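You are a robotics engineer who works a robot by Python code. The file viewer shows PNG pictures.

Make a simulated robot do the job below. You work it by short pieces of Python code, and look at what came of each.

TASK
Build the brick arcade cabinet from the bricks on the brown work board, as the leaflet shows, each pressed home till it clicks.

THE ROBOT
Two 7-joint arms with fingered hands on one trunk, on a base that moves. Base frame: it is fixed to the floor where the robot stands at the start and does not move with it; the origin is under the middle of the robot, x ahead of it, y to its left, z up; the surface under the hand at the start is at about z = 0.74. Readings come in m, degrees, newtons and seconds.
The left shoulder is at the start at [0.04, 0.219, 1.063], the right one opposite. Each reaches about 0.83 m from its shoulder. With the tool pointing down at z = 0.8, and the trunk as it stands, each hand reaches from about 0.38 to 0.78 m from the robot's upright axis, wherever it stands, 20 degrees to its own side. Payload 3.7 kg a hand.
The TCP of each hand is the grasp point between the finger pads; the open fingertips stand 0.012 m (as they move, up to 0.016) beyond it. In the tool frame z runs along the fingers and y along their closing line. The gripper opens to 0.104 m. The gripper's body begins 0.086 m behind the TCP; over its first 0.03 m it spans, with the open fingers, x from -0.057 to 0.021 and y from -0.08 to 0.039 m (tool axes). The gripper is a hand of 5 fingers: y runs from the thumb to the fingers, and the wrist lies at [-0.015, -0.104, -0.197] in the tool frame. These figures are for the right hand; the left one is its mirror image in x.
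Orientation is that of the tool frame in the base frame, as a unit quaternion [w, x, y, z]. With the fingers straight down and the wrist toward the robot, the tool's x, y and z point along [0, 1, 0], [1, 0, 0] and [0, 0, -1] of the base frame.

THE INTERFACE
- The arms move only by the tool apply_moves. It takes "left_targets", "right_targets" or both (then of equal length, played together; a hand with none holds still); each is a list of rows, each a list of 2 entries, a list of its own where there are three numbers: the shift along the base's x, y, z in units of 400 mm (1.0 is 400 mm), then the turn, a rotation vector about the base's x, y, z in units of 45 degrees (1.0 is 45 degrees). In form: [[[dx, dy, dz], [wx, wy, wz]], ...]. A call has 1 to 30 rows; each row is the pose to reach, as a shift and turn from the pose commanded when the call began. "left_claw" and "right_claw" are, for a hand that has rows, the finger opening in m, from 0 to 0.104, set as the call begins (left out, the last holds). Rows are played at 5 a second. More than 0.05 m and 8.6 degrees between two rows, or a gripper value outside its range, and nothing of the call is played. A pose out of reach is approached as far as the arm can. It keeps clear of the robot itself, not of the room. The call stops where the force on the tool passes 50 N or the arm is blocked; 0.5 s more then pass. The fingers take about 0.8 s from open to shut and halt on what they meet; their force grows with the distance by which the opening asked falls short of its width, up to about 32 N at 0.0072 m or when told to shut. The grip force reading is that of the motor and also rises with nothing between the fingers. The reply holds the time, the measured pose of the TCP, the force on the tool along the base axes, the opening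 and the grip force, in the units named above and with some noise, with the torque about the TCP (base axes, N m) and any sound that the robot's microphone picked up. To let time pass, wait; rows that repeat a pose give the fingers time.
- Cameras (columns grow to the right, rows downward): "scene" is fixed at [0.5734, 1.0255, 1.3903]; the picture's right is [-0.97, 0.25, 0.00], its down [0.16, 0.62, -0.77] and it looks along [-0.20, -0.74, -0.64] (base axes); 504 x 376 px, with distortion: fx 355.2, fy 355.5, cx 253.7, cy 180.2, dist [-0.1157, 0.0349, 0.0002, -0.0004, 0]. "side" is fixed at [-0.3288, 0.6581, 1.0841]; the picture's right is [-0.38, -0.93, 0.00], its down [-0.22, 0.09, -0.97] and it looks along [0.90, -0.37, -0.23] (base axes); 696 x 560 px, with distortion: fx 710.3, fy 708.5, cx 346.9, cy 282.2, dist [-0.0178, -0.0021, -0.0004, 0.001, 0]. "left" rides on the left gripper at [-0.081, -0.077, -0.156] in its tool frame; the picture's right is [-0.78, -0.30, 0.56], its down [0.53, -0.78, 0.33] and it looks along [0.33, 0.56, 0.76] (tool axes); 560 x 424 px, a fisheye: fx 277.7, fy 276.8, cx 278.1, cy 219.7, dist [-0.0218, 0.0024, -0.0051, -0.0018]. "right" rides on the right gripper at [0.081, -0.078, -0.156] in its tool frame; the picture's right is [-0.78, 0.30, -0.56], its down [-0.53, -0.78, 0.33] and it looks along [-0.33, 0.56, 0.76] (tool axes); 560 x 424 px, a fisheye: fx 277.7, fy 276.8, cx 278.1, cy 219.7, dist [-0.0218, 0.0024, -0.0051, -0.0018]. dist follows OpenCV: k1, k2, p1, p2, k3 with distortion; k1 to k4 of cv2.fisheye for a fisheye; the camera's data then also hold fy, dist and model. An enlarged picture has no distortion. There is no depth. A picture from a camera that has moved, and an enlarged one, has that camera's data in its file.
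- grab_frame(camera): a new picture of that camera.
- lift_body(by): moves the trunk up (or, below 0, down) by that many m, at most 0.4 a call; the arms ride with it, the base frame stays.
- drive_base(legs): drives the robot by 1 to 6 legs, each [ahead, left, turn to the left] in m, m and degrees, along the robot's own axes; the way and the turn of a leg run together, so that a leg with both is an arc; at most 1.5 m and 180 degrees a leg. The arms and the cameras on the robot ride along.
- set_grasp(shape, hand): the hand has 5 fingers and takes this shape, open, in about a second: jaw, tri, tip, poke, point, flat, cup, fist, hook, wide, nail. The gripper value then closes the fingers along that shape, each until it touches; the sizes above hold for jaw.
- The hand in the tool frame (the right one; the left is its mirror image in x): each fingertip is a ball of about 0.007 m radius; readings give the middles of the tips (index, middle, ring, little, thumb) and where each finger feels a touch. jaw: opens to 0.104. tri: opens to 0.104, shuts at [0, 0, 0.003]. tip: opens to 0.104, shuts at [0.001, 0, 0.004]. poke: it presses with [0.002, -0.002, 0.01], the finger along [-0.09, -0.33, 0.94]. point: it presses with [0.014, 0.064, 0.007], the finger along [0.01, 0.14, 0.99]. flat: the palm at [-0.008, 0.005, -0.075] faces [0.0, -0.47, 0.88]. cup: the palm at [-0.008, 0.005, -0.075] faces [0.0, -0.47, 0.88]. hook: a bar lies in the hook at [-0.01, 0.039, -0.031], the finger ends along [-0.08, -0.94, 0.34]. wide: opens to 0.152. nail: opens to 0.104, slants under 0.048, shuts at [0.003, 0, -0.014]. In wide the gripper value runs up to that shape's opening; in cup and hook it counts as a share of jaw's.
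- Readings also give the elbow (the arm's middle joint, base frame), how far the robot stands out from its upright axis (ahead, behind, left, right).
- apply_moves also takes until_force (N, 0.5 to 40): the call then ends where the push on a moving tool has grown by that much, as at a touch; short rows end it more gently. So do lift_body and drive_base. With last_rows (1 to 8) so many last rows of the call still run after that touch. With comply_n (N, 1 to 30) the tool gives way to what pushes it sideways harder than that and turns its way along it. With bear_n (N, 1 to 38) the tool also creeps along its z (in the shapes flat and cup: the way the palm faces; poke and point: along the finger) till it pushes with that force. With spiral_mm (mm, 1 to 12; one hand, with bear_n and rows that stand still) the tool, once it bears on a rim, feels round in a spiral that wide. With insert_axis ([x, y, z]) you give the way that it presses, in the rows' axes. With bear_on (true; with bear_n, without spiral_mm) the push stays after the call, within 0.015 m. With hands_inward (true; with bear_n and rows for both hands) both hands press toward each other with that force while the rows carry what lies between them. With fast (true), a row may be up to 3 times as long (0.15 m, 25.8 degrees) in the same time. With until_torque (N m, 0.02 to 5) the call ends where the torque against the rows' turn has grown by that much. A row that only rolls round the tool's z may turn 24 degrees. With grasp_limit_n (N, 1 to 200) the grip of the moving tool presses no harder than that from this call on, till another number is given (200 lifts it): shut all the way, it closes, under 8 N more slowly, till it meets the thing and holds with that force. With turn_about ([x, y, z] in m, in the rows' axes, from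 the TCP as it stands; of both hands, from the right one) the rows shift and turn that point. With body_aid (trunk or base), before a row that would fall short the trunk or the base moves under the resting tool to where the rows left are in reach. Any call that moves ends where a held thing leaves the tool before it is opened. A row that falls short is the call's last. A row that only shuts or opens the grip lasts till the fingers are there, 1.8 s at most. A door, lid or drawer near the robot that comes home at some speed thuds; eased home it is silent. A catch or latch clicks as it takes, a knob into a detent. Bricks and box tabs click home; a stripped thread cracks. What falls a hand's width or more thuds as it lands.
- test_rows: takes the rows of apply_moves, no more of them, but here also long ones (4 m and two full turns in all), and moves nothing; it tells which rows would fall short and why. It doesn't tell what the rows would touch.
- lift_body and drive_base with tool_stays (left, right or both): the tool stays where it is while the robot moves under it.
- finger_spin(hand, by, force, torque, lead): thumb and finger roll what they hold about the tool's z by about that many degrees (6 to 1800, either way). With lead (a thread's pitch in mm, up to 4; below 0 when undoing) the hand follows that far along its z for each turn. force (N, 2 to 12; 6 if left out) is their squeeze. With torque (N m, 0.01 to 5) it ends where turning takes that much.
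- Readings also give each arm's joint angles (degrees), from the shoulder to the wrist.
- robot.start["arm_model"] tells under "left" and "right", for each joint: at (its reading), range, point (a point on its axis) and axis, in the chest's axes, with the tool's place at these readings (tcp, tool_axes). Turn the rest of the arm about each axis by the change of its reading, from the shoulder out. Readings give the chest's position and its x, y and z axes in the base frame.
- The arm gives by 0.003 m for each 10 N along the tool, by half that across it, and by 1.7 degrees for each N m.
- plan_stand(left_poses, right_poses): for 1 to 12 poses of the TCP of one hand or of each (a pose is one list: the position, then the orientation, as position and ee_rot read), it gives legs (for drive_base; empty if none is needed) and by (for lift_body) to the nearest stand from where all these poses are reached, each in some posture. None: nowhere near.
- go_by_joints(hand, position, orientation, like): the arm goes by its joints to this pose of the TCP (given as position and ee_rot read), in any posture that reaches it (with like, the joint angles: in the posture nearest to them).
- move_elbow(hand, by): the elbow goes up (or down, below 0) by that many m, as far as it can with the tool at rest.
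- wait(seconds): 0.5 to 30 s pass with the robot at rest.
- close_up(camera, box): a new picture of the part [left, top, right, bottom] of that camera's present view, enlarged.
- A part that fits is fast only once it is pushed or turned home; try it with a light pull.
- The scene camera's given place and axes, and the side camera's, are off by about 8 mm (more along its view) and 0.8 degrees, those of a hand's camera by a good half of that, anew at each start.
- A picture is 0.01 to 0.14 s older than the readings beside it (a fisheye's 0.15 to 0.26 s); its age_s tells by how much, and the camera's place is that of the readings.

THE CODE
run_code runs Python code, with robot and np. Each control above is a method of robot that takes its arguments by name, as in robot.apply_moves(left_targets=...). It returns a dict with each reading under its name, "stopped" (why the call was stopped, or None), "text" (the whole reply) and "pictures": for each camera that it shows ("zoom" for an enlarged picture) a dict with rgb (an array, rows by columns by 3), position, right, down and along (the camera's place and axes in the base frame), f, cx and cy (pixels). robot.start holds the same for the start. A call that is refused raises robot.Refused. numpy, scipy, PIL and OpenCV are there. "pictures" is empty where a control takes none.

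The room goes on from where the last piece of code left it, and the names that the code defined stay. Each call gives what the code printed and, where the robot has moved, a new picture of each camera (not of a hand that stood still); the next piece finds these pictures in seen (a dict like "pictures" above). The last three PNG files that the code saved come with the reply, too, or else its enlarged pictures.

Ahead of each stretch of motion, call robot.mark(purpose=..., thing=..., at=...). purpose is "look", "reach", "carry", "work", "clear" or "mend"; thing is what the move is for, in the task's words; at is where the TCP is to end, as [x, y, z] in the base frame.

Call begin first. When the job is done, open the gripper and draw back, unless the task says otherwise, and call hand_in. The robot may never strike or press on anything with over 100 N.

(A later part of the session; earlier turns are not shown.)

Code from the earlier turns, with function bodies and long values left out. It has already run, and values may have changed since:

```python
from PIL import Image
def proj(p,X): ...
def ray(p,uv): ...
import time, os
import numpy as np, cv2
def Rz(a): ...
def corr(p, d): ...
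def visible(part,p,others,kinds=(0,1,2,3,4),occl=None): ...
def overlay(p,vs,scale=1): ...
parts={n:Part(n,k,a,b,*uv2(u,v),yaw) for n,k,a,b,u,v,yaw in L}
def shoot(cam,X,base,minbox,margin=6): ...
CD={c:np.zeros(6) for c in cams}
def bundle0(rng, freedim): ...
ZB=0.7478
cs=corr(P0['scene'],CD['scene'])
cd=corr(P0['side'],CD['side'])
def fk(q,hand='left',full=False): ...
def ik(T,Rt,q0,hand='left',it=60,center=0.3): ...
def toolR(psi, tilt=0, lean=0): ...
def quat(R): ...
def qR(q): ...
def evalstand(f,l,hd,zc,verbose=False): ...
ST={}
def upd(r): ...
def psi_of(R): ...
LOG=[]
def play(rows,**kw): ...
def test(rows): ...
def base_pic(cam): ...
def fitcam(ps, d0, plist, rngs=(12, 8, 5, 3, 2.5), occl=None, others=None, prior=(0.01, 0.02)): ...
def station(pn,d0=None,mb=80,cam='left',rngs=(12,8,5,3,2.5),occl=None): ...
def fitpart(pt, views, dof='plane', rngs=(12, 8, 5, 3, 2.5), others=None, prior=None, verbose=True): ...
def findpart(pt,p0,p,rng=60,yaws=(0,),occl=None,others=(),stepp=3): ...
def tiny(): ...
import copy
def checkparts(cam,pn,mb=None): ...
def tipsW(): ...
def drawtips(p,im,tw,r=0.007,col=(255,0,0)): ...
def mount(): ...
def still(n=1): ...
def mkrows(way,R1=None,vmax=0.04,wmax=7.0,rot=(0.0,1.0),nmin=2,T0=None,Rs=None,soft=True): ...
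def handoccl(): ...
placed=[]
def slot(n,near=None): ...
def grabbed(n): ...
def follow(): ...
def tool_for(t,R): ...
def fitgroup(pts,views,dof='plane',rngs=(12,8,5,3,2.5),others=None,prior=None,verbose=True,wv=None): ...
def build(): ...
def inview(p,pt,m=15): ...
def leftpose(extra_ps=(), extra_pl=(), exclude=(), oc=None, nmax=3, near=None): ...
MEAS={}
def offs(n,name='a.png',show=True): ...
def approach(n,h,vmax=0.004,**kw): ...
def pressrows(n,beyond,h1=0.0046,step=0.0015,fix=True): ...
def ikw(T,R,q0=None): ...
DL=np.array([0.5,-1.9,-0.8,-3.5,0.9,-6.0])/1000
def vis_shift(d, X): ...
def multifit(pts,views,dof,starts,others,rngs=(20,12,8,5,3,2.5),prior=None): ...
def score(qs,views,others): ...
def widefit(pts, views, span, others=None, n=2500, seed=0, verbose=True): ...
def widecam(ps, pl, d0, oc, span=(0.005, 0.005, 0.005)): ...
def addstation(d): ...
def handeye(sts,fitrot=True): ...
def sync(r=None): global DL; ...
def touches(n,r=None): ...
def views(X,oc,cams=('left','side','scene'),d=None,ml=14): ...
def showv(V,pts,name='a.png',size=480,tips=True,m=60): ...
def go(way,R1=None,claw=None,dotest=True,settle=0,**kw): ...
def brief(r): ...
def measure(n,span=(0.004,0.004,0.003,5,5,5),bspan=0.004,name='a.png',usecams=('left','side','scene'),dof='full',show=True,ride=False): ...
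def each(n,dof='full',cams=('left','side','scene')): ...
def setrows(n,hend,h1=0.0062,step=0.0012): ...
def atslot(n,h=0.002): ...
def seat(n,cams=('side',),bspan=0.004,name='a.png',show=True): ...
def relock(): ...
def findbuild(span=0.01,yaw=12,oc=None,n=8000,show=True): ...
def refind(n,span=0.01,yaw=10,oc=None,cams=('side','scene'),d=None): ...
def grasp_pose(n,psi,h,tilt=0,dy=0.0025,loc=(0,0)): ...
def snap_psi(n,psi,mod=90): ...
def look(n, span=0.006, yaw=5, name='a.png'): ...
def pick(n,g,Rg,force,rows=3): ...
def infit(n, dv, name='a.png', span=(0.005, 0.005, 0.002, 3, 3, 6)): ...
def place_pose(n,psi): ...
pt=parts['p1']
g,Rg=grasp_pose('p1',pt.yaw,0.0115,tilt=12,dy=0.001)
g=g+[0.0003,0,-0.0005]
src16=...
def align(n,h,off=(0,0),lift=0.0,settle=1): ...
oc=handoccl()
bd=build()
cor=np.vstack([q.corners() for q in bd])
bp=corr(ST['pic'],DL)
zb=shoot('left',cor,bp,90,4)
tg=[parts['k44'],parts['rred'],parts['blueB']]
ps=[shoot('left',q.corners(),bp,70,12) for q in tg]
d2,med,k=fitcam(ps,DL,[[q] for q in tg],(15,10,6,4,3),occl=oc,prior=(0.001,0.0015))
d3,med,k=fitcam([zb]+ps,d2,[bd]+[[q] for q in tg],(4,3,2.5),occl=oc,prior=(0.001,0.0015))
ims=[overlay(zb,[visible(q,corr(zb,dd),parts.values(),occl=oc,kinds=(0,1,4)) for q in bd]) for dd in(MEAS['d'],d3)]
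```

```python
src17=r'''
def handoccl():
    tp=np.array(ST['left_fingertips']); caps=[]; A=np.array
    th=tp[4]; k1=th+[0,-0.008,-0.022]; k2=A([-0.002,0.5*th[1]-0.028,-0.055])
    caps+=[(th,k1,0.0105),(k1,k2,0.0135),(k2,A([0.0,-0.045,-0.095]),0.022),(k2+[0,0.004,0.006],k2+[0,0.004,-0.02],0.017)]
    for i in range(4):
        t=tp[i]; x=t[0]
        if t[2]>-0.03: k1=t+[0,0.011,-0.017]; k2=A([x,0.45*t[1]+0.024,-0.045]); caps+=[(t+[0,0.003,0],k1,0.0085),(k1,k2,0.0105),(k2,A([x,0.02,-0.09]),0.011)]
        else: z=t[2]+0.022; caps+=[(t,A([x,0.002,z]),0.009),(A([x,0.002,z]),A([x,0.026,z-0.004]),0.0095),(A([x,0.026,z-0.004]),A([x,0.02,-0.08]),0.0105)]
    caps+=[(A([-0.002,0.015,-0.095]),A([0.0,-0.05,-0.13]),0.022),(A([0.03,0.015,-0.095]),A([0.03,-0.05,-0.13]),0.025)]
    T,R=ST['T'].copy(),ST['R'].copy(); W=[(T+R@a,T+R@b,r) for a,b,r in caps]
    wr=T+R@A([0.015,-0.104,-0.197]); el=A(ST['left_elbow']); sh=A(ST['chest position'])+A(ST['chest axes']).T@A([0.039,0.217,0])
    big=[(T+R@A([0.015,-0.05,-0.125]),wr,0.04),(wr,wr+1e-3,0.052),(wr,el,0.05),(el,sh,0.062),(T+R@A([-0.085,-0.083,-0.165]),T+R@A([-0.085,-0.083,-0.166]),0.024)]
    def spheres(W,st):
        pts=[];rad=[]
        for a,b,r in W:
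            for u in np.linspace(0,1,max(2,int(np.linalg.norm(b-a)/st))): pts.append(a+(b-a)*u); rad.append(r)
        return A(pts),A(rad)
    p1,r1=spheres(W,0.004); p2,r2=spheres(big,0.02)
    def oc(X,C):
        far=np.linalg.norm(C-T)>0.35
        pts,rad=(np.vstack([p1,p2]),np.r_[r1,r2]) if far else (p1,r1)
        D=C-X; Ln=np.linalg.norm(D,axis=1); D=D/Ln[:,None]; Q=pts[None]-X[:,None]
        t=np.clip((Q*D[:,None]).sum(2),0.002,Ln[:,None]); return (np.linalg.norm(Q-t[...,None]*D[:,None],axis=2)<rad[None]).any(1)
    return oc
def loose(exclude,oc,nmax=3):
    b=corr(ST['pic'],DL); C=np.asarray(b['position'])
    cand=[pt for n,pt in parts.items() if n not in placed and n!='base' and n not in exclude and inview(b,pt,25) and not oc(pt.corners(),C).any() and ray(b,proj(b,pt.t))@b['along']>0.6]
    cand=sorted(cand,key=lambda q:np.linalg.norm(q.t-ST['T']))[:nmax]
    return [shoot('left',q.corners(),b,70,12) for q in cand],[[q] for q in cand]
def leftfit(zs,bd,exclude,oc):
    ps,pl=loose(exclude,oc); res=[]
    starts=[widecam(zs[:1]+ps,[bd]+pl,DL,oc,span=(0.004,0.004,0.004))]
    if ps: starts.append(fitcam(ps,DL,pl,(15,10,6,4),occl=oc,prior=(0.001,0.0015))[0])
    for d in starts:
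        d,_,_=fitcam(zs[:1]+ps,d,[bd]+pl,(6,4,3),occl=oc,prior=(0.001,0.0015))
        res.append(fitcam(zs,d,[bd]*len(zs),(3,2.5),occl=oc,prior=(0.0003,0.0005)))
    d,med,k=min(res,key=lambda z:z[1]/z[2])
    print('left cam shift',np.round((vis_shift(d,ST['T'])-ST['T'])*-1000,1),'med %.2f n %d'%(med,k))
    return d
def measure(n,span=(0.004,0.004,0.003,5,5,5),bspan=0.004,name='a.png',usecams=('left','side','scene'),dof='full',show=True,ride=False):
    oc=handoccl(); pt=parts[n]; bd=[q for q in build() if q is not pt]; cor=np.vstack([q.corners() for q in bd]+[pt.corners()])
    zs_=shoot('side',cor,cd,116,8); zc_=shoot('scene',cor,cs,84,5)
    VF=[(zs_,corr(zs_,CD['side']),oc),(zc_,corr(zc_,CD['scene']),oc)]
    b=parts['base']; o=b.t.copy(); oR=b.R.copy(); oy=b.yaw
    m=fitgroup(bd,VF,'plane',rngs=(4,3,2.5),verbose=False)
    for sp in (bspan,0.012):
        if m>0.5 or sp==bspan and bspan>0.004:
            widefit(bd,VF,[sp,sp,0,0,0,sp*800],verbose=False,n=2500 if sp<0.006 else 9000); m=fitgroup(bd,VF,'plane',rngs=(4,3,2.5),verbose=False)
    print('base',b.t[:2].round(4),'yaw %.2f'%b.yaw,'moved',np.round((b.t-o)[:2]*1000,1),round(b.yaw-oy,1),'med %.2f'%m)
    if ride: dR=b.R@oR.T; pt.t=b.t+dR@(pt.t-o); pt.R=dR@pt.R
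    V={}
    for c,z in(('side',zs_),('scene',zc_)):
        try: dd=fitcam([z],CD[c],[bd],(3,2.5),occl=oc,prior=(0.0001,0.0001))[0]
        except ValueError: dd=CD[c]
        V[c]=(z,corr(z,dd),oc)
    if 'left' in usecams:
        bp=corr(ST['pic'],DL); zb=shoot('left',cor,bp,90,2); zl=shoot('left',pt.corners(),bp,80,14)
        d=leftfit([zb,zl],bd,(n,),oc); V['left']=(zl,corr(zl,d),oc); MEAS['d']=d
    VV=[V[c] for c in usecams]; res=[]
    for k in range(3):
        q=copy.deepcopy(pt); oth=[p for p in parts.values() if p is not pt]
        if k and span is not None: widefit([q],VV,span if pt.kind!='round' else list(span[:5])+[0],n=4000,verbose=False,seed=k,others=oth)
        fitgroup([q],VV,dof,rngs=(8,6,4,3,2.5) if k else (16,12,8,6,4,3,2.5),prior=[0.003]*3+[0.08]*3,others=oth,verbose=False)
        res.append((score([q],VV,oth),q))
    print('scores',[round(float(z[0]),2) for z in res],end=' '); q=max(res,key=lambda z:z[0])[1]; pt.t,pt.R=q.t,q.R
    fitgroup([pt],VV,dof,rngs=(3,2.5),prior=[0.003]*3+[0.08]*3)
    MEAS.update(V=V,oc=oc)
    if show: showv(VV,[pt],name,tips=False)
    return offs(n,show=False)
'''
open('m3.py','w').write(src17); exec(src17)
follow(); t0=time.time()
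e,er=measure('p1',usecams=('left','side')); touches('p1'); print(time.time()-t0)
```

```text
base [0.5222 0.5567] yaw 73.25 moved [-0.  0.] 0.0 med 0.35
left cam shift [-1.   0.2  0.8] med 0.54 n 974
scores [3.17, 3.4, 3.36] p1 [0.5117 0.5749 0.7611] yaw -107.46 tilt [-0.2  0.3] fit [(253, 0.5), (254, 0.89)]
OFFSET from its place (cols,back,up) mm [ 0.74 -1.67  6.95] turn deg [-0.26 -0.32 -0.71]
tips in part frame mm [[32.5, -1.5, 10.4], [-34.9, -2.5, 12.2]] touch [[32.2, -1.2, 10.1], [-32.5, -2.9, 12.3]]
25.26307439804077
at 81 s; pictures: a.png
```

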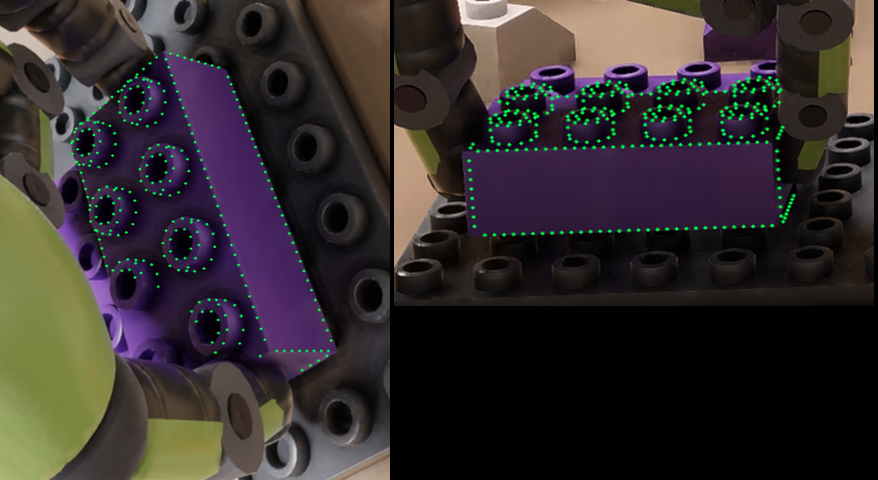

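```python
print(ST['left_fingertips'][0],ST['left_fingertips'][4])
r=upd(robot.wait(seconds=0.5)); brief(r); sync(); print(ST['T'],ST['left_fingertips'][0],ST['left_fingertips'][4]); LOG.append(r)
e,er=measure('p1',usecams=('left','side')); touches('p1'); each('p1',cams=('left','side'))
```

```text
[0.0003, 0.0319, 0.0043] [0.0005, -0.0355, 0.0027]
t 81.7 F [0.0, -0.16, -0.45] [-0.5, 0.2, -0.4] M [0.03, 0.02, -0.01] w 0.0506 g 8.9 q [66, 75, -105, 41, -29, 82, 32]   [('left_touch', [[0.0006, 0.0305, 0.0041], None, None, None, [-0.0002, -0.0331, 0.0034]])]
[0.50846552 0.57526881 0.77567078] [0.0003, 0.0319, 0.0043] [0.0005, -0.0355, 0.0027]
base [0.5222 0.5567] yaw 73.24 moved [ 0. -0.] -0.0 med 0.35
left cam shift [-0.8  0.4  0.1] med 0.57 n 959
scores [3.93, 3.95, 3.94] p1 [0.5112 0.5761 0.7614] yaw -106.96 tilt [-0.3 -0.1] fit [(269, 0.54), (306, 0.4)]
OFFSET from its place (cols,back,up) mm [-0.12 -0.6   7.18] turn deg [ 0.14 -0.23 -0.2 ]
tips in part frame mm [[33.5, -1.0, 10.3], [-33.9, -1.4, 11.6]] touch [[32.1, -0.8, 10.6], [-31.5, -2.0, 10.8]]
left 0.228 p1 [0.5112 0.5763 0.7615] yaw -106.90 tilt [-0.3 -0.2] fit [(269, 0.58)]
side 0.025 p1 [0.511  0.5763 0.7614] yaw -106.75 tilt [-0.2 -0.1] fit [(307, 0.42)]
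at 82 s; pictures: scene, side, a.png
```

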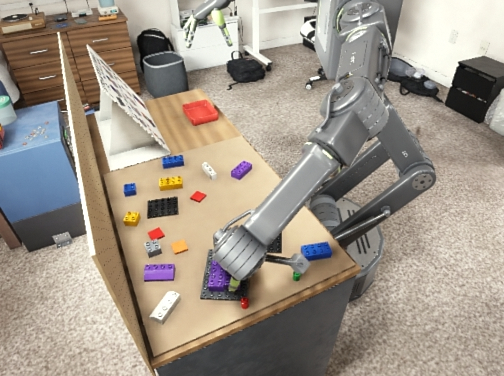

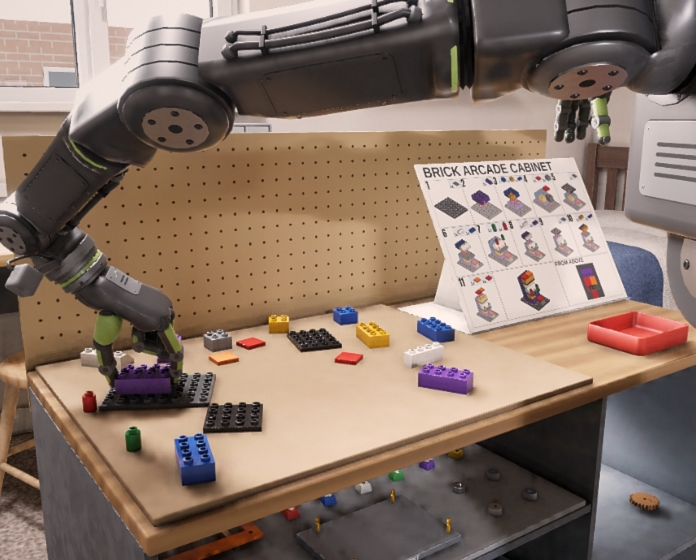

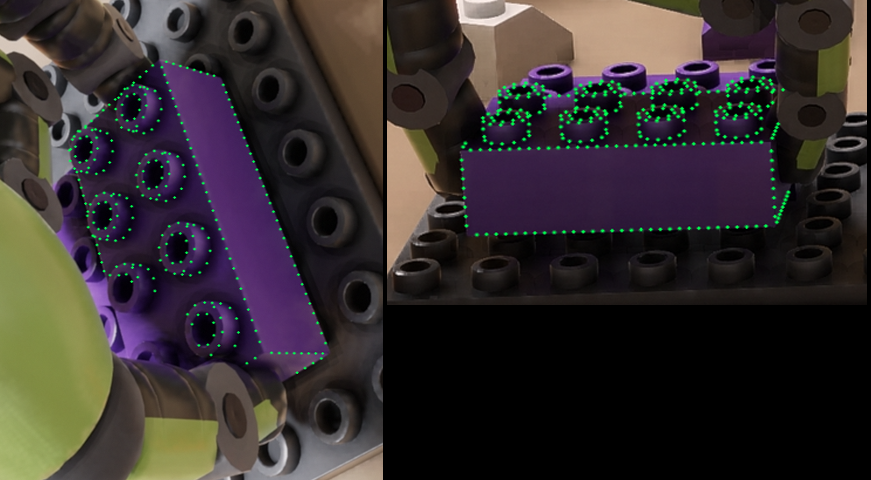

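```python
rows,Tt=setrows('p1',0.0008,h1=0.0055)
r=play(rows,until_force=5); sync(r); print(ST['T']-Tt)
atslot('p1',0.003)
e,er=measure('p1',span=(0.002,0.002,0.002,3,3,3),usecams=('side','left'),ride=True); touches('p1')
```

```text
t 83.4 F [-1.2, 0.7, 2.5] [-1.2, 0.7, 2.5] M [0.03, -0.06, 0.0] w 0.0516 g 8.9 q [64, 74, -105, 39, -28, 83, 30]   [('left_touch', [[-0.0004, 0.0312, 0.0044], None, None, None, [-0.0004, -0.0332, 0.0038]])]
[-0.0017807   0.00025868  0.0034291 ]
base [0.5222 0.557 ] yaw 73.20 moved [0.  0.3] -0.0 med 0.35
left cam shift [0.7 0.5 0.5] med 0.51 n 842
scores [3.93, 3.93, 3.94] p1 [0.5115 0.5769 0.7575] yaw -107.03 tilt [ 0.6 -0.2] fit [(303, 0.44), (254, 0.52)]
OFFSET from its place (cols,back,up) mm [ 0.01 -0.09  3.34] turn deg [-0.02  0.58 -0.23]
tips in part frame mm [[34.0, -2.8, 10.4], [-33.4, -3.3, 11.7]] touch [[33.3, -3.4, 10.1], [-31.1, -3.9, 10.4]]
at 83 s; pictures: scene, left, side, a.png
```

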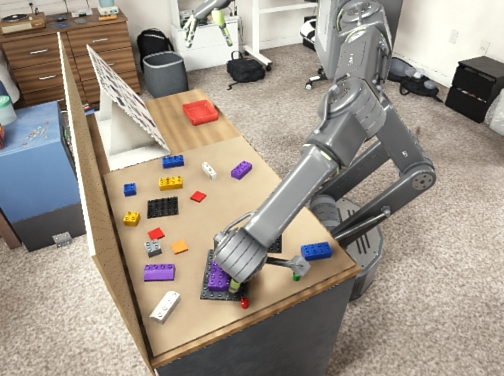

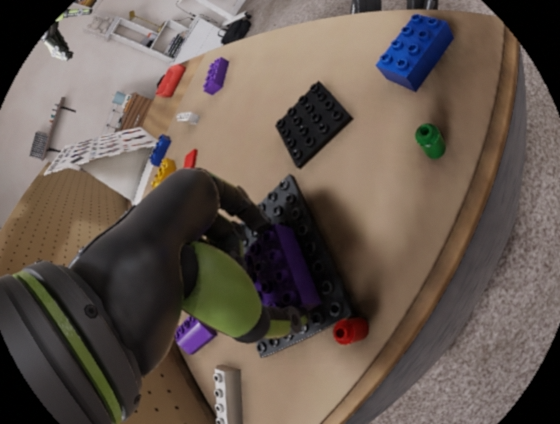

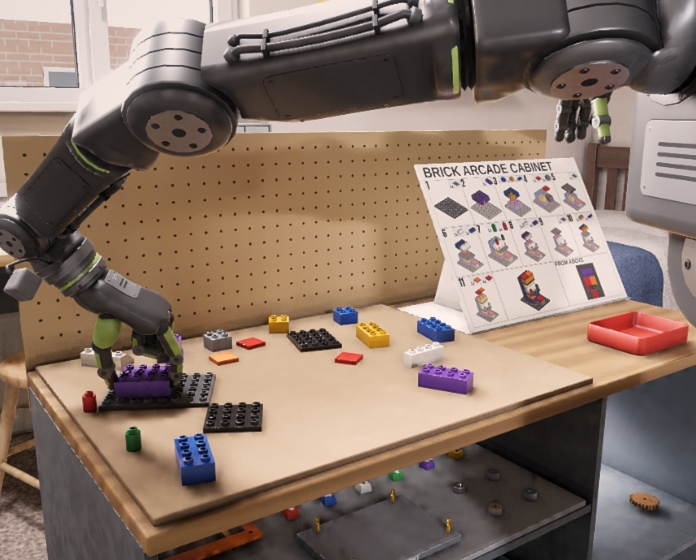

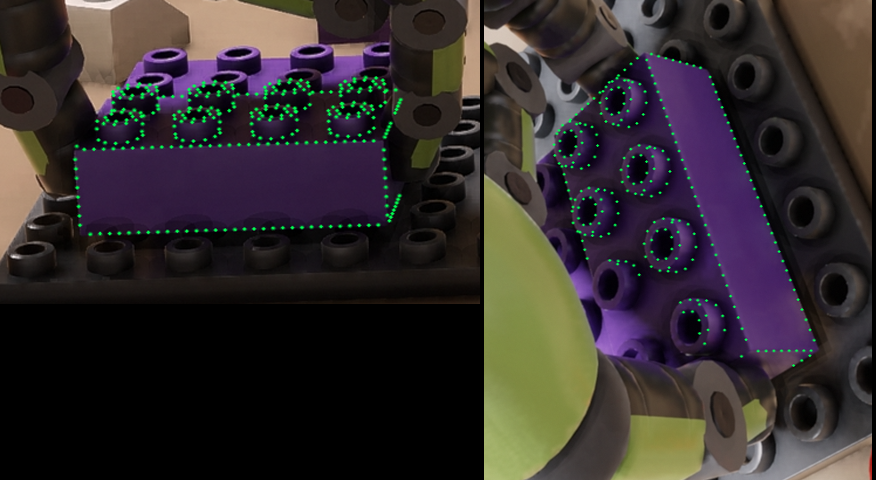

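```python
src18=r'''
def topT(n,Rp,h,loc=(0,0),shift=np.zeros(3)):
    # TCP that puts the two tips' undersides h above the part's top face, when the part is home
    t,R=slot(n,near=parts[n].R); q=parts[n]
    return t+R@np.array([loc[0],loc[1],0])+[0,0,q.h()+h+0.007]-Rp@np.array([0,0,0.0038])+shift
def release_up(n,wide,Rp,h=0.013,loc=(0,0),shift=np.zeros(3)):
    T0=ST['T'].copy(); T1=topT(n,Rp,h,loc,shift)
    rows=[[[0,0,0.0006/0.4],[0,0,0]],[[0,0,0.002/0.4],[0,0,0]]]
    more=mkrows([T0+[0,0,0.012],T1],Rp,vmax=0.012,rot=(0.3,1),soft=False,T0=T0+[0,0,0.002])
    rows+=[[(np.array(a)+[0,0,0.002/0.4]).tolist(),b] for a,b in more]
    t=robot.test_rows(left_targets=rows)['text']
    if not t.startswith('every row is in reach'): raise RuntimeError(t)
    r=play(rows,left_claw=wide); sync(r); return r
def presstop(n,narrow,force,depth,loc=(0,0),shift=np.zeros(3),step=0.002):
    if narrow is not None:
        r=play(still(1),left_claw=narrow); sync(r)
    T1=topT(n,ST['R'],-depth,loc,shift); d=T1-ST['T']; m=int(np.ceil(-d[2]/step))
    rows=[[[d[0]/0.4*min(1,i/2),d[1]/0.4*min(1,i/2),d[2]*i/m/0.4],[0,0,0]] for i in range(1,m+1)]
    r=play(rows,until_force=force); sync(r); print('tips above top mm',((ST['T']-topT(n,ST['R'],0,loc,shift))*1000).round(1),ST['left_fingertips'][0],ST['left_fingertips'][4]); return r
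'''
open('pr.py','w').write(src18); exec(src18)
Rp=toolR(psi_of(ST['R']),6); sh=vis_shift(MEAS['d'],ST['T'])-ST['T']
robot.mark(purpose='work',thing='second purple 2x4 brick (press home)',at=topT('p1',Rp,0).round(4).tolist())
r=release_up('p1',0.074,Rp,shift=sh)
e,er=measure('p1',span=(0.002,0.002,0.002,3,3,3),usecams=('side','left'),ride=True)
```

```text
t 85.7 F [-0.3, -0.5, 0.4] [-0.3, -0.5, 0.4] M [-0.02, -0.03, 0.02] w 0.0769 g 0.0 q [70, 72, -106, 36, -34, 89, 38]   
base [0.5225 0.5566] yaw 73.27 moved [ 0.2 -0.5] 0.1 med 0.37
left cam shift [ 0.8 -0.3 -0.5] med 0.49 n 1176
scores [3.9, 3.9, 3.9] p1 [0.5118 0.5764 0.7574] yaw -106.82 tilt [ 0.7 -0.2] fit [(338, 0.37), (335, 0.51)]
OFFSET from its place (cols,back,up) mm [ 0.05 -0.04  3.23] turn deg [-0.04  0.74 -0.1 ]
at 86 s; pictures: scene, left, side, a.png
```

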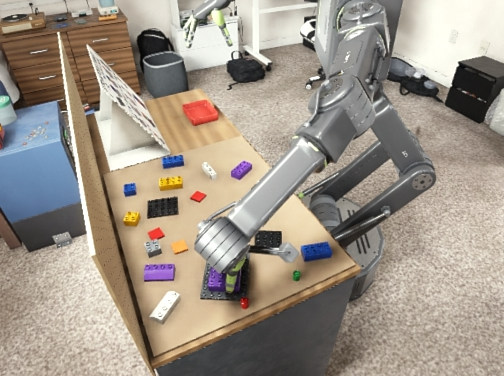

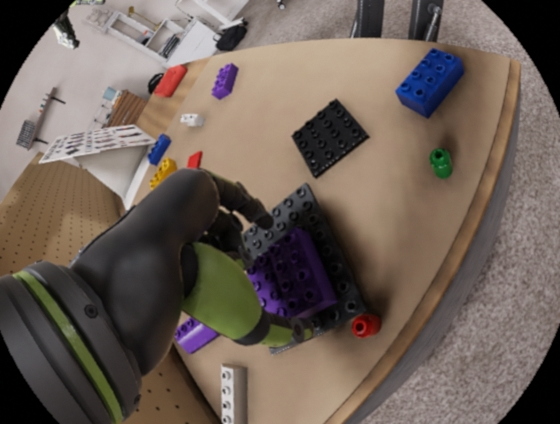

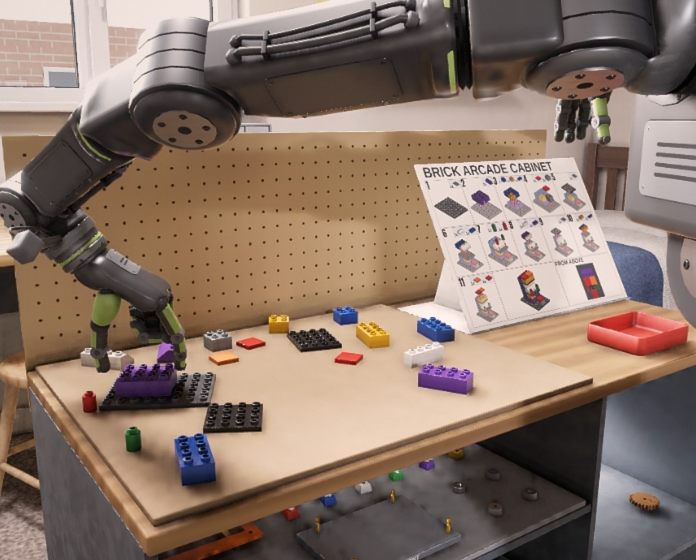

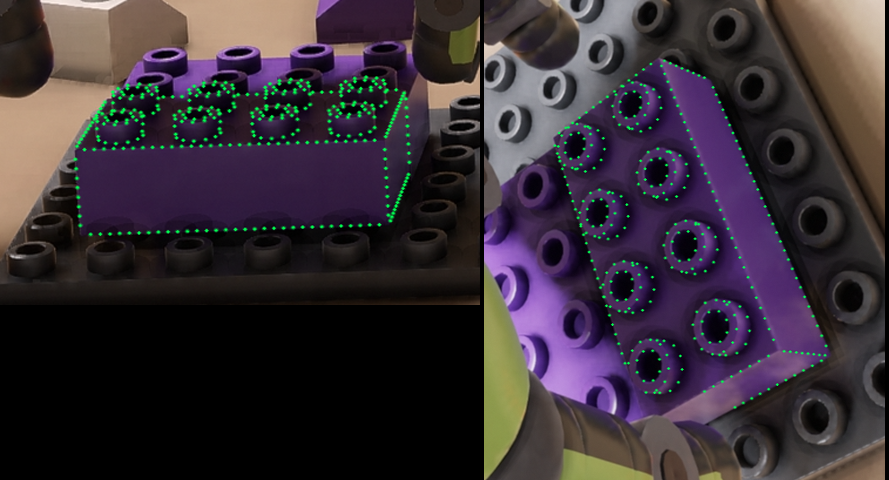

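```python
sh=vis_shift(MEAS['d'],ST['T'])-ST['T']
r=presstop('p1',0.018,18,0.009,shift=sh)
e,er=seat('p1')
```

```text
t 87.4 F [0.06, 0.07, 0.07] [0.2, 0.3, -0.7] M [-0.02, 0.02, -0.01] w 0.018 g 0.1 q [70, 72, -106, 36, -34, 89, 37]   
t 90.1 F [0.7, 0.0, 4.5] [0.7, 0.0, 4.5] M [-0.05, 0.03, 0.05] w 0.0164 g 0.0 q [67, 70, -105, 34, -33, 89, 36] stopped in row 10 (left hand): the force on the tool changed by as much as was asked; the commanded pose now lies on the row's line, as far along as the tool got ['heard: click', "stopped in row 10 (left hand): the force on the tool changed by as much as was asked; the commanded pose now lies on the row's line, as far along as the tool got"] [('left_touch', [[-0.0026, 0.0168, 0.0108], None, None, None, [0.0041, -0.0187, 0.0092]])]
tips above top mm [ 2.9 -0.6 -0.3] [-0.0004, 0.0146, 0.0035] [-0.0005, -0.0155, 0.0035]
base [0.5228 0.5573] yaw 73.23 moved [0.3 0.7] -0.0 med 0.36
scores [3.42, 3.42, 3.42] p1 [0.512  0.5772 0.7542] yaw -106.77 tilt [ 0.3 -0.1] fit [(248, 0.34)]
OFFSET from its place (cols,back,up) mm [-0.05  0.    0.03] turn deg [ 0.02  0.33 -0.  ]
at 90 s; pictures: scene, left, side, a.png
```

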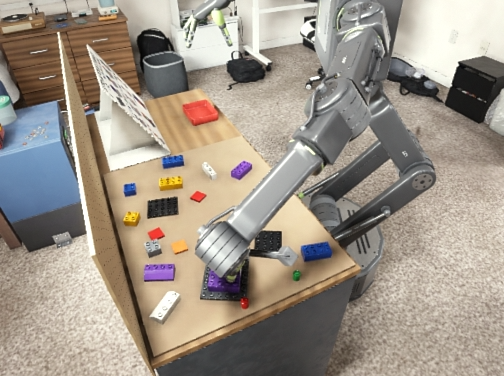

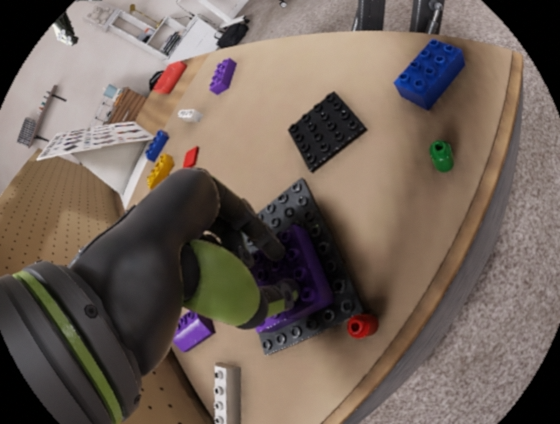

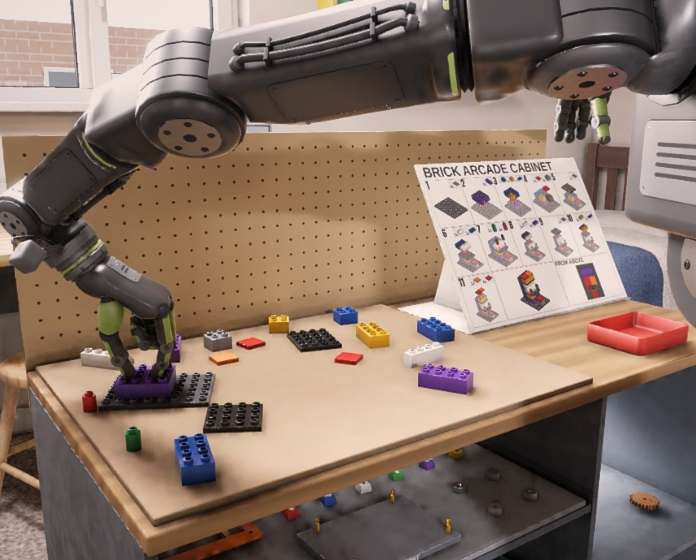

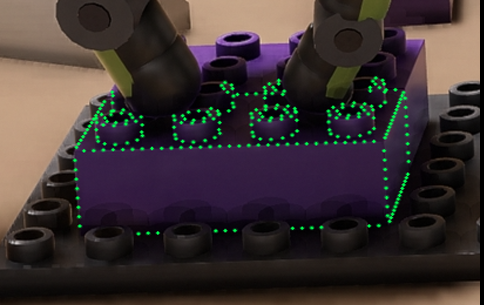

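```python
placed.append('p1'); relock()
b=parts['base']; dR=Rz(np.radians(98-b.yaw)); nb=np.array([0.525,0.536,ZB])
Tn=nb+dR@(ST['T']-b.t); Tn[2]=ST['T'][2]+0.0005
robot.mark(purpose='mend',thing='base plate (back to its place)',at=Tn.round(4).tolist())
r=go([Tn],dR@ST['R'],vmax=0.007,wmax=5)
b.t=nb; b.R=dR@b.R; relock()
findbuild(0.01,10); checkparts('scene',['k44','rred','orange'])
```

```text
t 92.0 F [0.5, 0.8, 4.1] [0.5, 0.8, 4.1] M [-0.05, 0.02, -0.08] w 0.0178 g 0.1 q [68, 85, -103, 62, -31, 64, 62]   [('left_touch', [[-0.0004, 0.0188, 0.0113], None, None, None, [-0.0043, -0.0189, 0.0074]])]
   T [0.5058 0.5483 0.7848] err mm [-2.8 -1.   0.3] roterr [ 0.07  0.51 -0.49] elbow [0.2423, 0.5774, 1.1337]
base [0.5235 0.5348] yaw 90.72 moved [-1.5 -1.2] -7.3 med 0.38
k44 [0.1 0.3] 0.2 med 0.57 | rred [0.  0.2] 0.0 med 0.33 | orange [-0.1 -0. ] 0.0 med 0.20 |
at 92 s; pictures: scene, left, side, a.png
```

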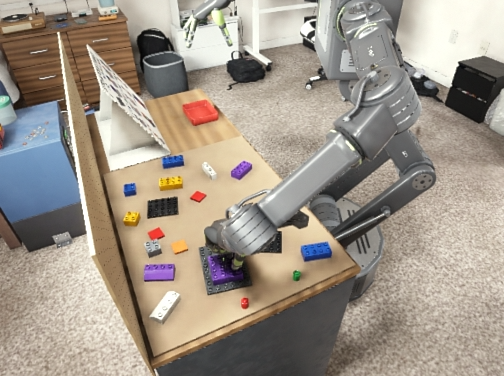

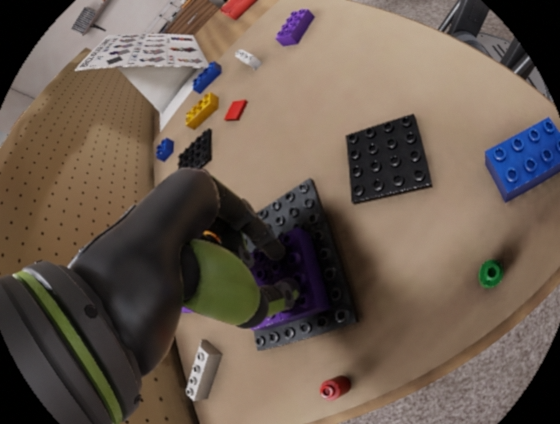

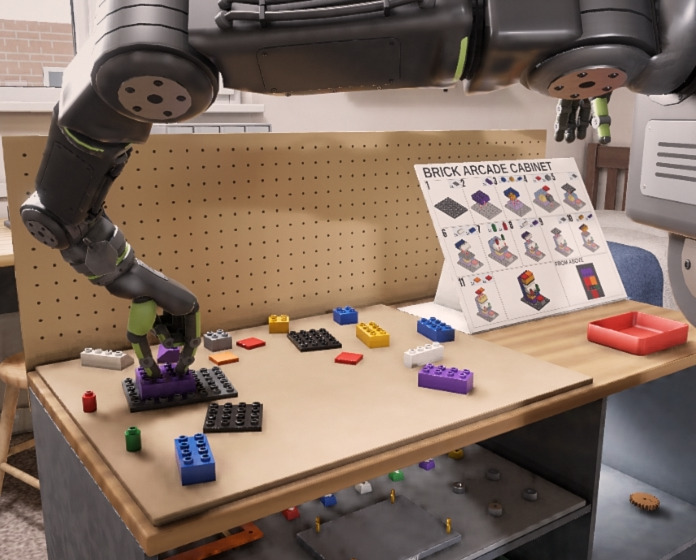

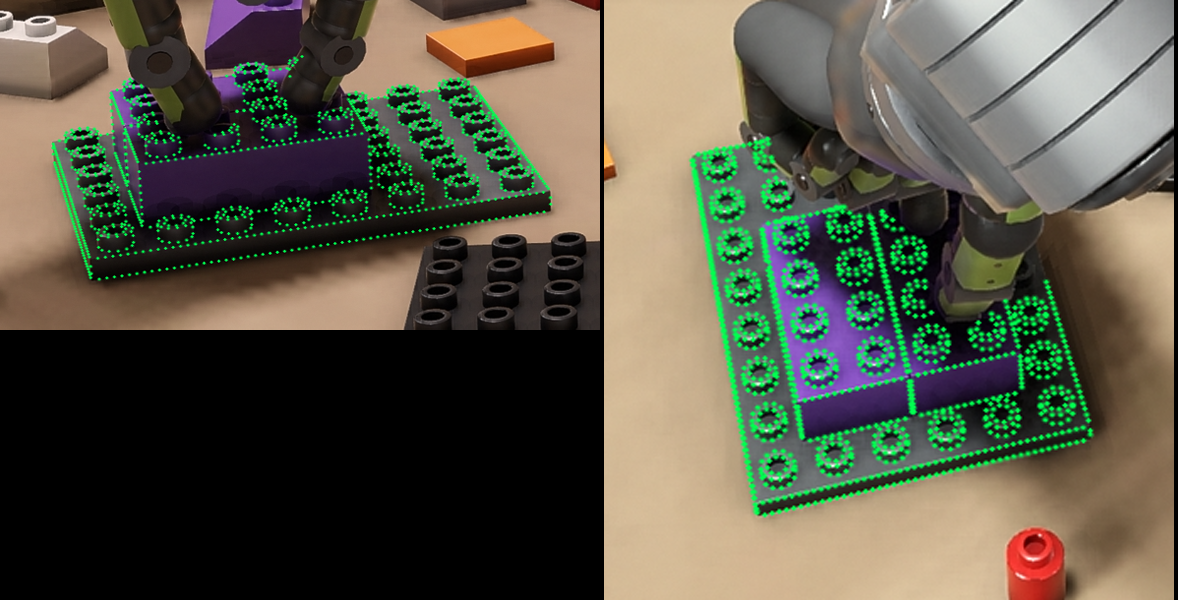

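```python
n='y22'; g,Rg=grasp_pose(n,snap_psi(n,-17),0.0115,tilt=20,dy=0.002)
robot.mark(purpose='reach',thing='yellow 2x2 brick',at=g.round(4).tolist())
T0=ST['T'].copy()
r=go([T0+[0,0,0.014],T0+[0.025,-0.03,0.035],g+[-0.04,0.035,0.05],g+[-0.008,0.002,0.034],g+[-0.004,0,0.026]],Rg,rot=(0.06,0.72),settle=1)
r=play(still(1),left_claw=0.044); sync(r)
dv,dyaw=look(n)
tw=tipsW()[[0,4]]; z=shoot('scene',np.vstack([tw,tw+[0,0,0.09]]),cs,84,20); Image.fromarray(z['rgb']).save('b.png')
```

```text
t 98.2 F [-0.7, -1.4, -0.4] [-0.7, -1.4, -0.4] M [0.0, -0.05, -0.03] w 0.0194 g 0.0 q [32, 29, -10, 74, -164, 65, 172]   
   T [0.7215 0.3431 0.7878] err mm [ 0.2  2.6 -0.8] roterr [-0.41  0.38 -0.53] elbow [0.3186, 0.3844, 0.9317]
t 99.1 F [-0.19, -0.08, 0.04] [-0.2, -0.3, -0.4] M [0.0, -0.02, -0.01] w 0.0439 g 0.1 q [32, 29, -10, 74, -164, 65, 172]   
fixed cams: moved [0.1 0.1] 0.2 med 0.34
hand cam: part seen at [-0.3  0.9  0.2] -0.3 med 0.54
at 99 s; pictures: scene, left, side, a.png, b.png
```

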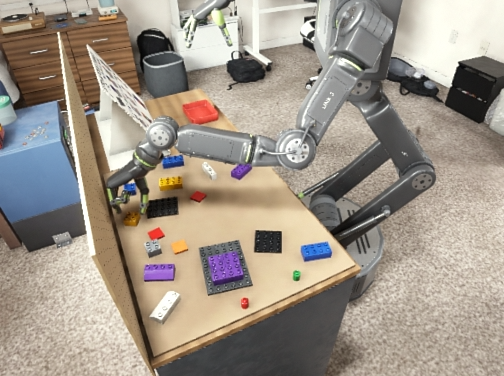

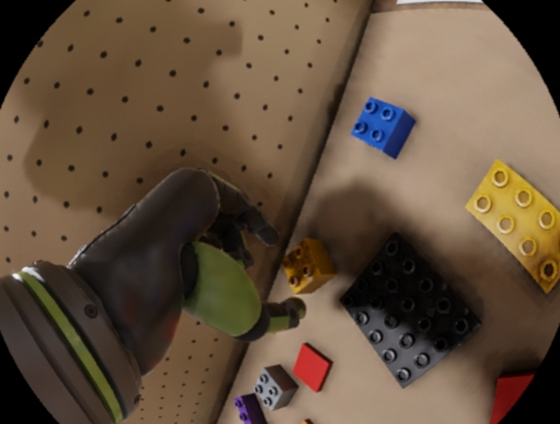

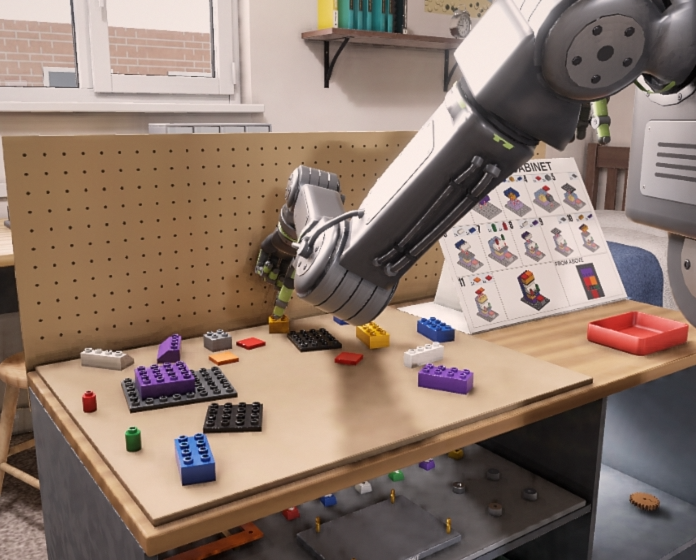

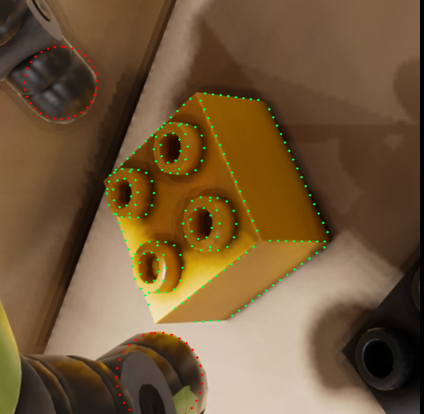

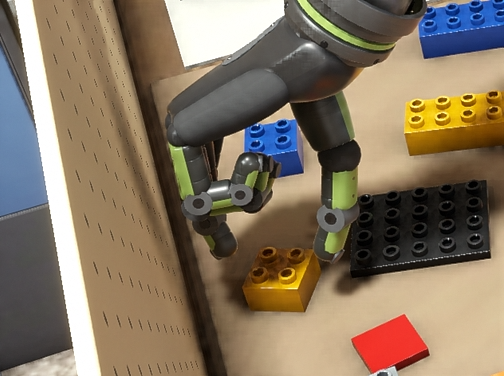

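```python
g,Rg=grasp_pose(n,snap_psi(n,-17),0.0115,tilt=20,dy=0.002); g=g+dv*[1,1,0.5]
rows=mkrows([g+[0,0,0.008],g],Rg,vmax=0.008); r_=test(rows); print({k:v for k,v in r_.items() if k not in('text','pictures')})
ch=np.array(ST['chest position']); Rb=np.array(ST['chest axes']).T
print(ikw(g,Rg), ikw(g,Rg,[30,60,-30,75,20,-50,0]))
print(LOG[-1]['text'].split('\n')[-7:])
tiny()
```

```text
6 rows: left hand would fall short: row 2, 3, 4, 5, 6 (row 2: joint 5, 7 at its end (1 is at the shoulder); short by 0.008 m and 1.0 degrees; another posture of the arm reaches the last pose; with body_aid the robot looks for a place from which the rows are in reach)
left fingertips at the last pose, as now bent (base frame): [[0.75, 0.334, 0.76], [0.716, 0.335, 0.811], [0.716, 0.346, 0.825], [0.718, 0.356, 0.834], [0.693, 0.351, 0.761]]
{'stopped': None, 'left hand would fall short': 'row 2, 3, 4, 5, 6 (row 2: joint 5, 7 at its end (1 is at the shoulder); short by 0.008 m and 1.0 degrees; another posture of the arm reaches the last pose; with body_aid the robot looks for a place from which the rows are in reach)', 'left fingertips at the last pose, as now bent (base frame)': [[0.75, 0.334, 0.76], [0.716, 0.335, 0.811], [0.716, 0.346, 0.825], [0.718, 0.356, 0.834], [0.693, 0.351, 0.761]]}
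(np.float64(20.6), [33, 28, -12, 68, -163, 60, 171], [0.32, 0.38, 0.93], [0.61, 0.32, 0.95]) (np.float64(0.0), [40, 41, -39, 68, 26, -54, 11], [0.34, 0.43, 0.98], [0.61, 0.32, 0.95])
['right_elbow: [0.2992, -0.2718, 1.198]', "left joints allow a turn about the tool's z of: [70.0, 0.0]", 'trunk travel left (down, up): [-0.394, 0.077]', 'robot x, y, heading: [0.0266, 0.0802, -14.2]', 'stands out: [0.653, 0.347, 0.465, 0.336]', 'chest position: [0.0328, 0.081, 1.1564]', 'chest axes: [[0.9697, -0.2445, -0.0024], [0.2445, 0.9697, -0.0014], [0.0027, 0.0008, 1.0]]']
at 99 s; pictures: scene, side, z.png
```

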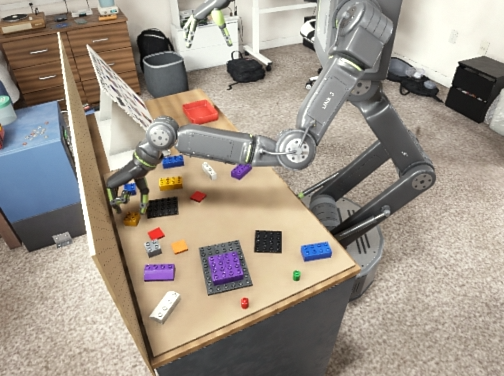

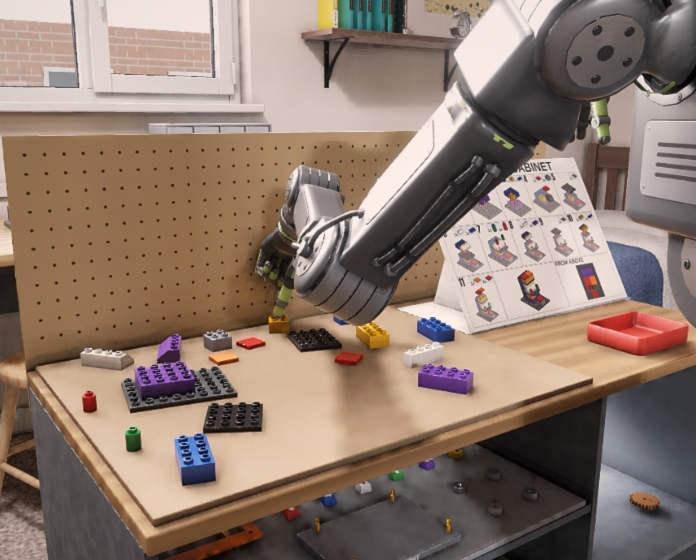

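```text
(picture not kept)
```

```python
lat=np.r_[g[:2],ST['T'][2]]
rows=mkrows([lat],None,vmax=0.003,soft=False); t=test(rows)
if t['text'].startswith('every row'): r=play(rows); sync(r)
dz=g[2]-ST['T'][2]; print(dz,ST['T']-g)
r=upd(robot.lift_body(by=round(float(dz),4),until_force=4)); brief(r); sync(); print(ST['T']-g)
dv2,dyaw=look(n); q=parts[n]; q.t=q.t+dv2; touches(n,r); q.t=q.t-dv2
```

```text
2 rows: every row is in reach
left fingertips at the last pose, as now bent (base frame): [[0.75, 0.334, 0.785], [0.716, 0.335, 0.836], [0.716, 0.346, 0.85], [0.718, 0.357, 0.859], [0.693, 0.351, 0.786]]
t 100.0 F [0.8, -0.3, 0.0] [0.8, -0.3, 0.0] M [-0.01, 0.02, -0.01] w 0.0439 g 0.1 q [33, 29, -10, 72, -164, 65, 172]   
-0.02644958747646131 [0.00132551 0.00084608 0.02644959]
t 102.1 F [0.1, 1.3, -0.8] [0.1, 1.3, -0.8] M [-0.02, 0.01, -0.01] w 0.0439 g 0.0 q [33, 29, -11, 72, -164, 64, 173]   
[ 2.15392536e-04  6.79508553e-05 -3.09962182e-03]
fixed cams: moved [0.1 0.1] 0.1 med 0.37
hand cam: part seen at [-1.   0.9 -1.6] -0.2 med 0.77
tips in part frame mm [[32.2, -0.2, 10.0], [-26.8, 0.7, 10.5]] touch []
at 102 s; pictures: scene, right, left, side, a.png
```

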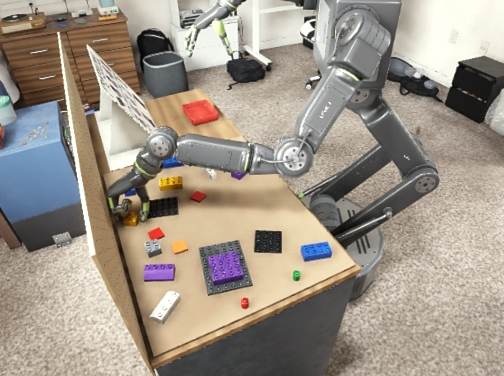

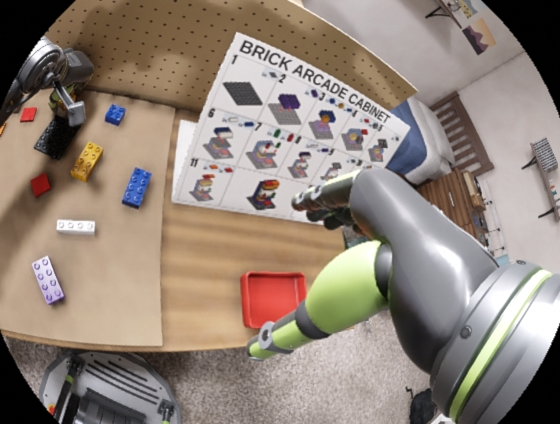

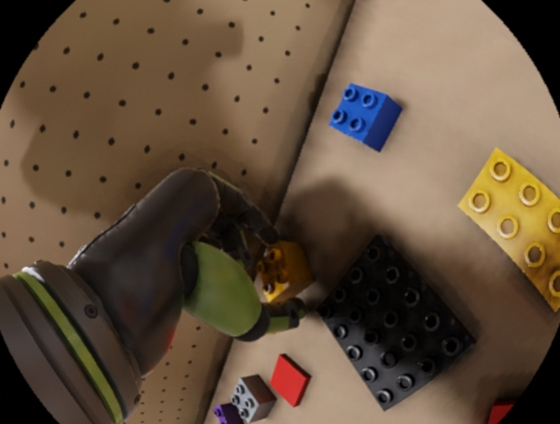

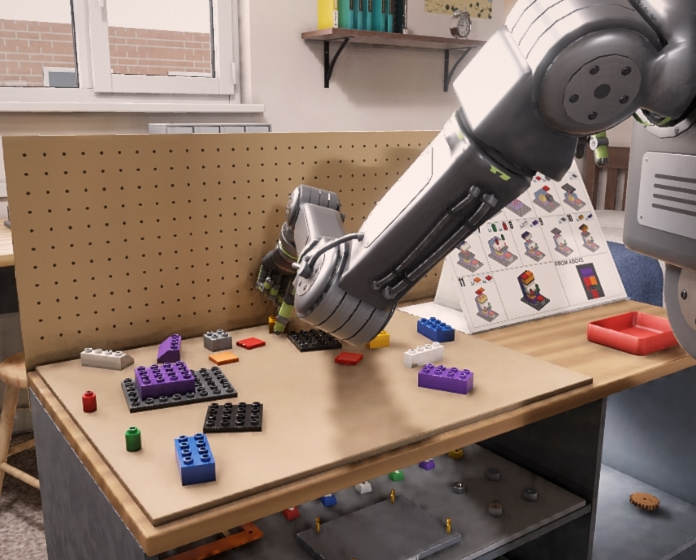

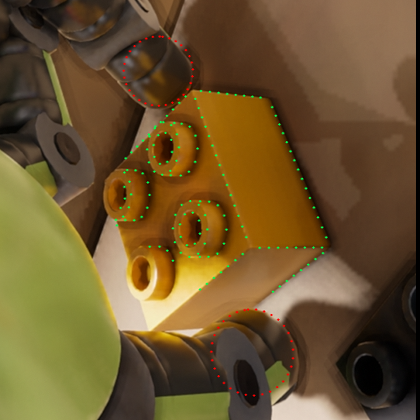

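```python
rows=[[[0,0,0.003/0.4],[0,0,0]]]*4
r=play(rows,left_claw=0.0,grasp_limit_n=10); sync(r)
if r['left_gripper_force']<7: r=upd(robot.wait(seconds=0.5)); brief(r); sync(); LOG.append(r)
infit(n,dv*[1,1,0.5])
Tt,Rt=place_pose(n,0.7); print(Tt,psi_of(Rt))
T0=ST['T'].copy(); H=Tt+[0,0,0.011]
rows=mkrows([T0+[-0.003,0,0.02],T0+[-0.035,0.03,0.05],H+[0.035,-0.04,0.028],H+[0.002,-0.002,0.01],H],Rt,rot=(0.25,0.9)); test(rows)
```

```text
t 103.4 F [-0.03, -0.08, 1.37] [0.2, -0.6, 3.3] M [-0.01, -0.04, 0.01] w 0.0187 g 4.1 q [33, 29, -11, 73, -164, 65, 173]   [('left_touch', [[-0.0006, 0.0129, 0.0046], None, None, None, [0.0003, -0.0172, 0.0029]])]
t 103.9 F [0.37, -0.16, 1.53] [-0.8, 1.3, 0.8] M [0.01, -0.03, 0.01] w 0.0147 g 10.1 q [33, 29, -11, 72, -164, 65, 173]   [('left_touch', [[0.0001, 0.0135, 0.0059], None, None, None, [0.0, -0.0192, 0.0036]])]
y22 [0.7233 0.3437 0.7473] yaw -17.50 tilt [0.2 0.4] fit [(130, 0.65)]
tips in part frame mm [[17.3, -0.2, 11.7], [-17.5, -0.2, 12.9]] touch [[16.4, 0.6, 10.6], [-16.3, -0.4, 12.8]]
[0.51037918 0.53304465 0.7895298 ] 0.8524120883127375
15 rows: every row is in reach
left fingertips at the last pose, as now bent (base frame): [[0.522, 0.537, 0.798], [0.505, 0.526, 0.853], [0.501, 0.538, 0.865], [0.5, 0.547, 0.875], [0.488, 0.536, 0.8]]
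at 104 s; pictures: scene, left, side, a.png
```

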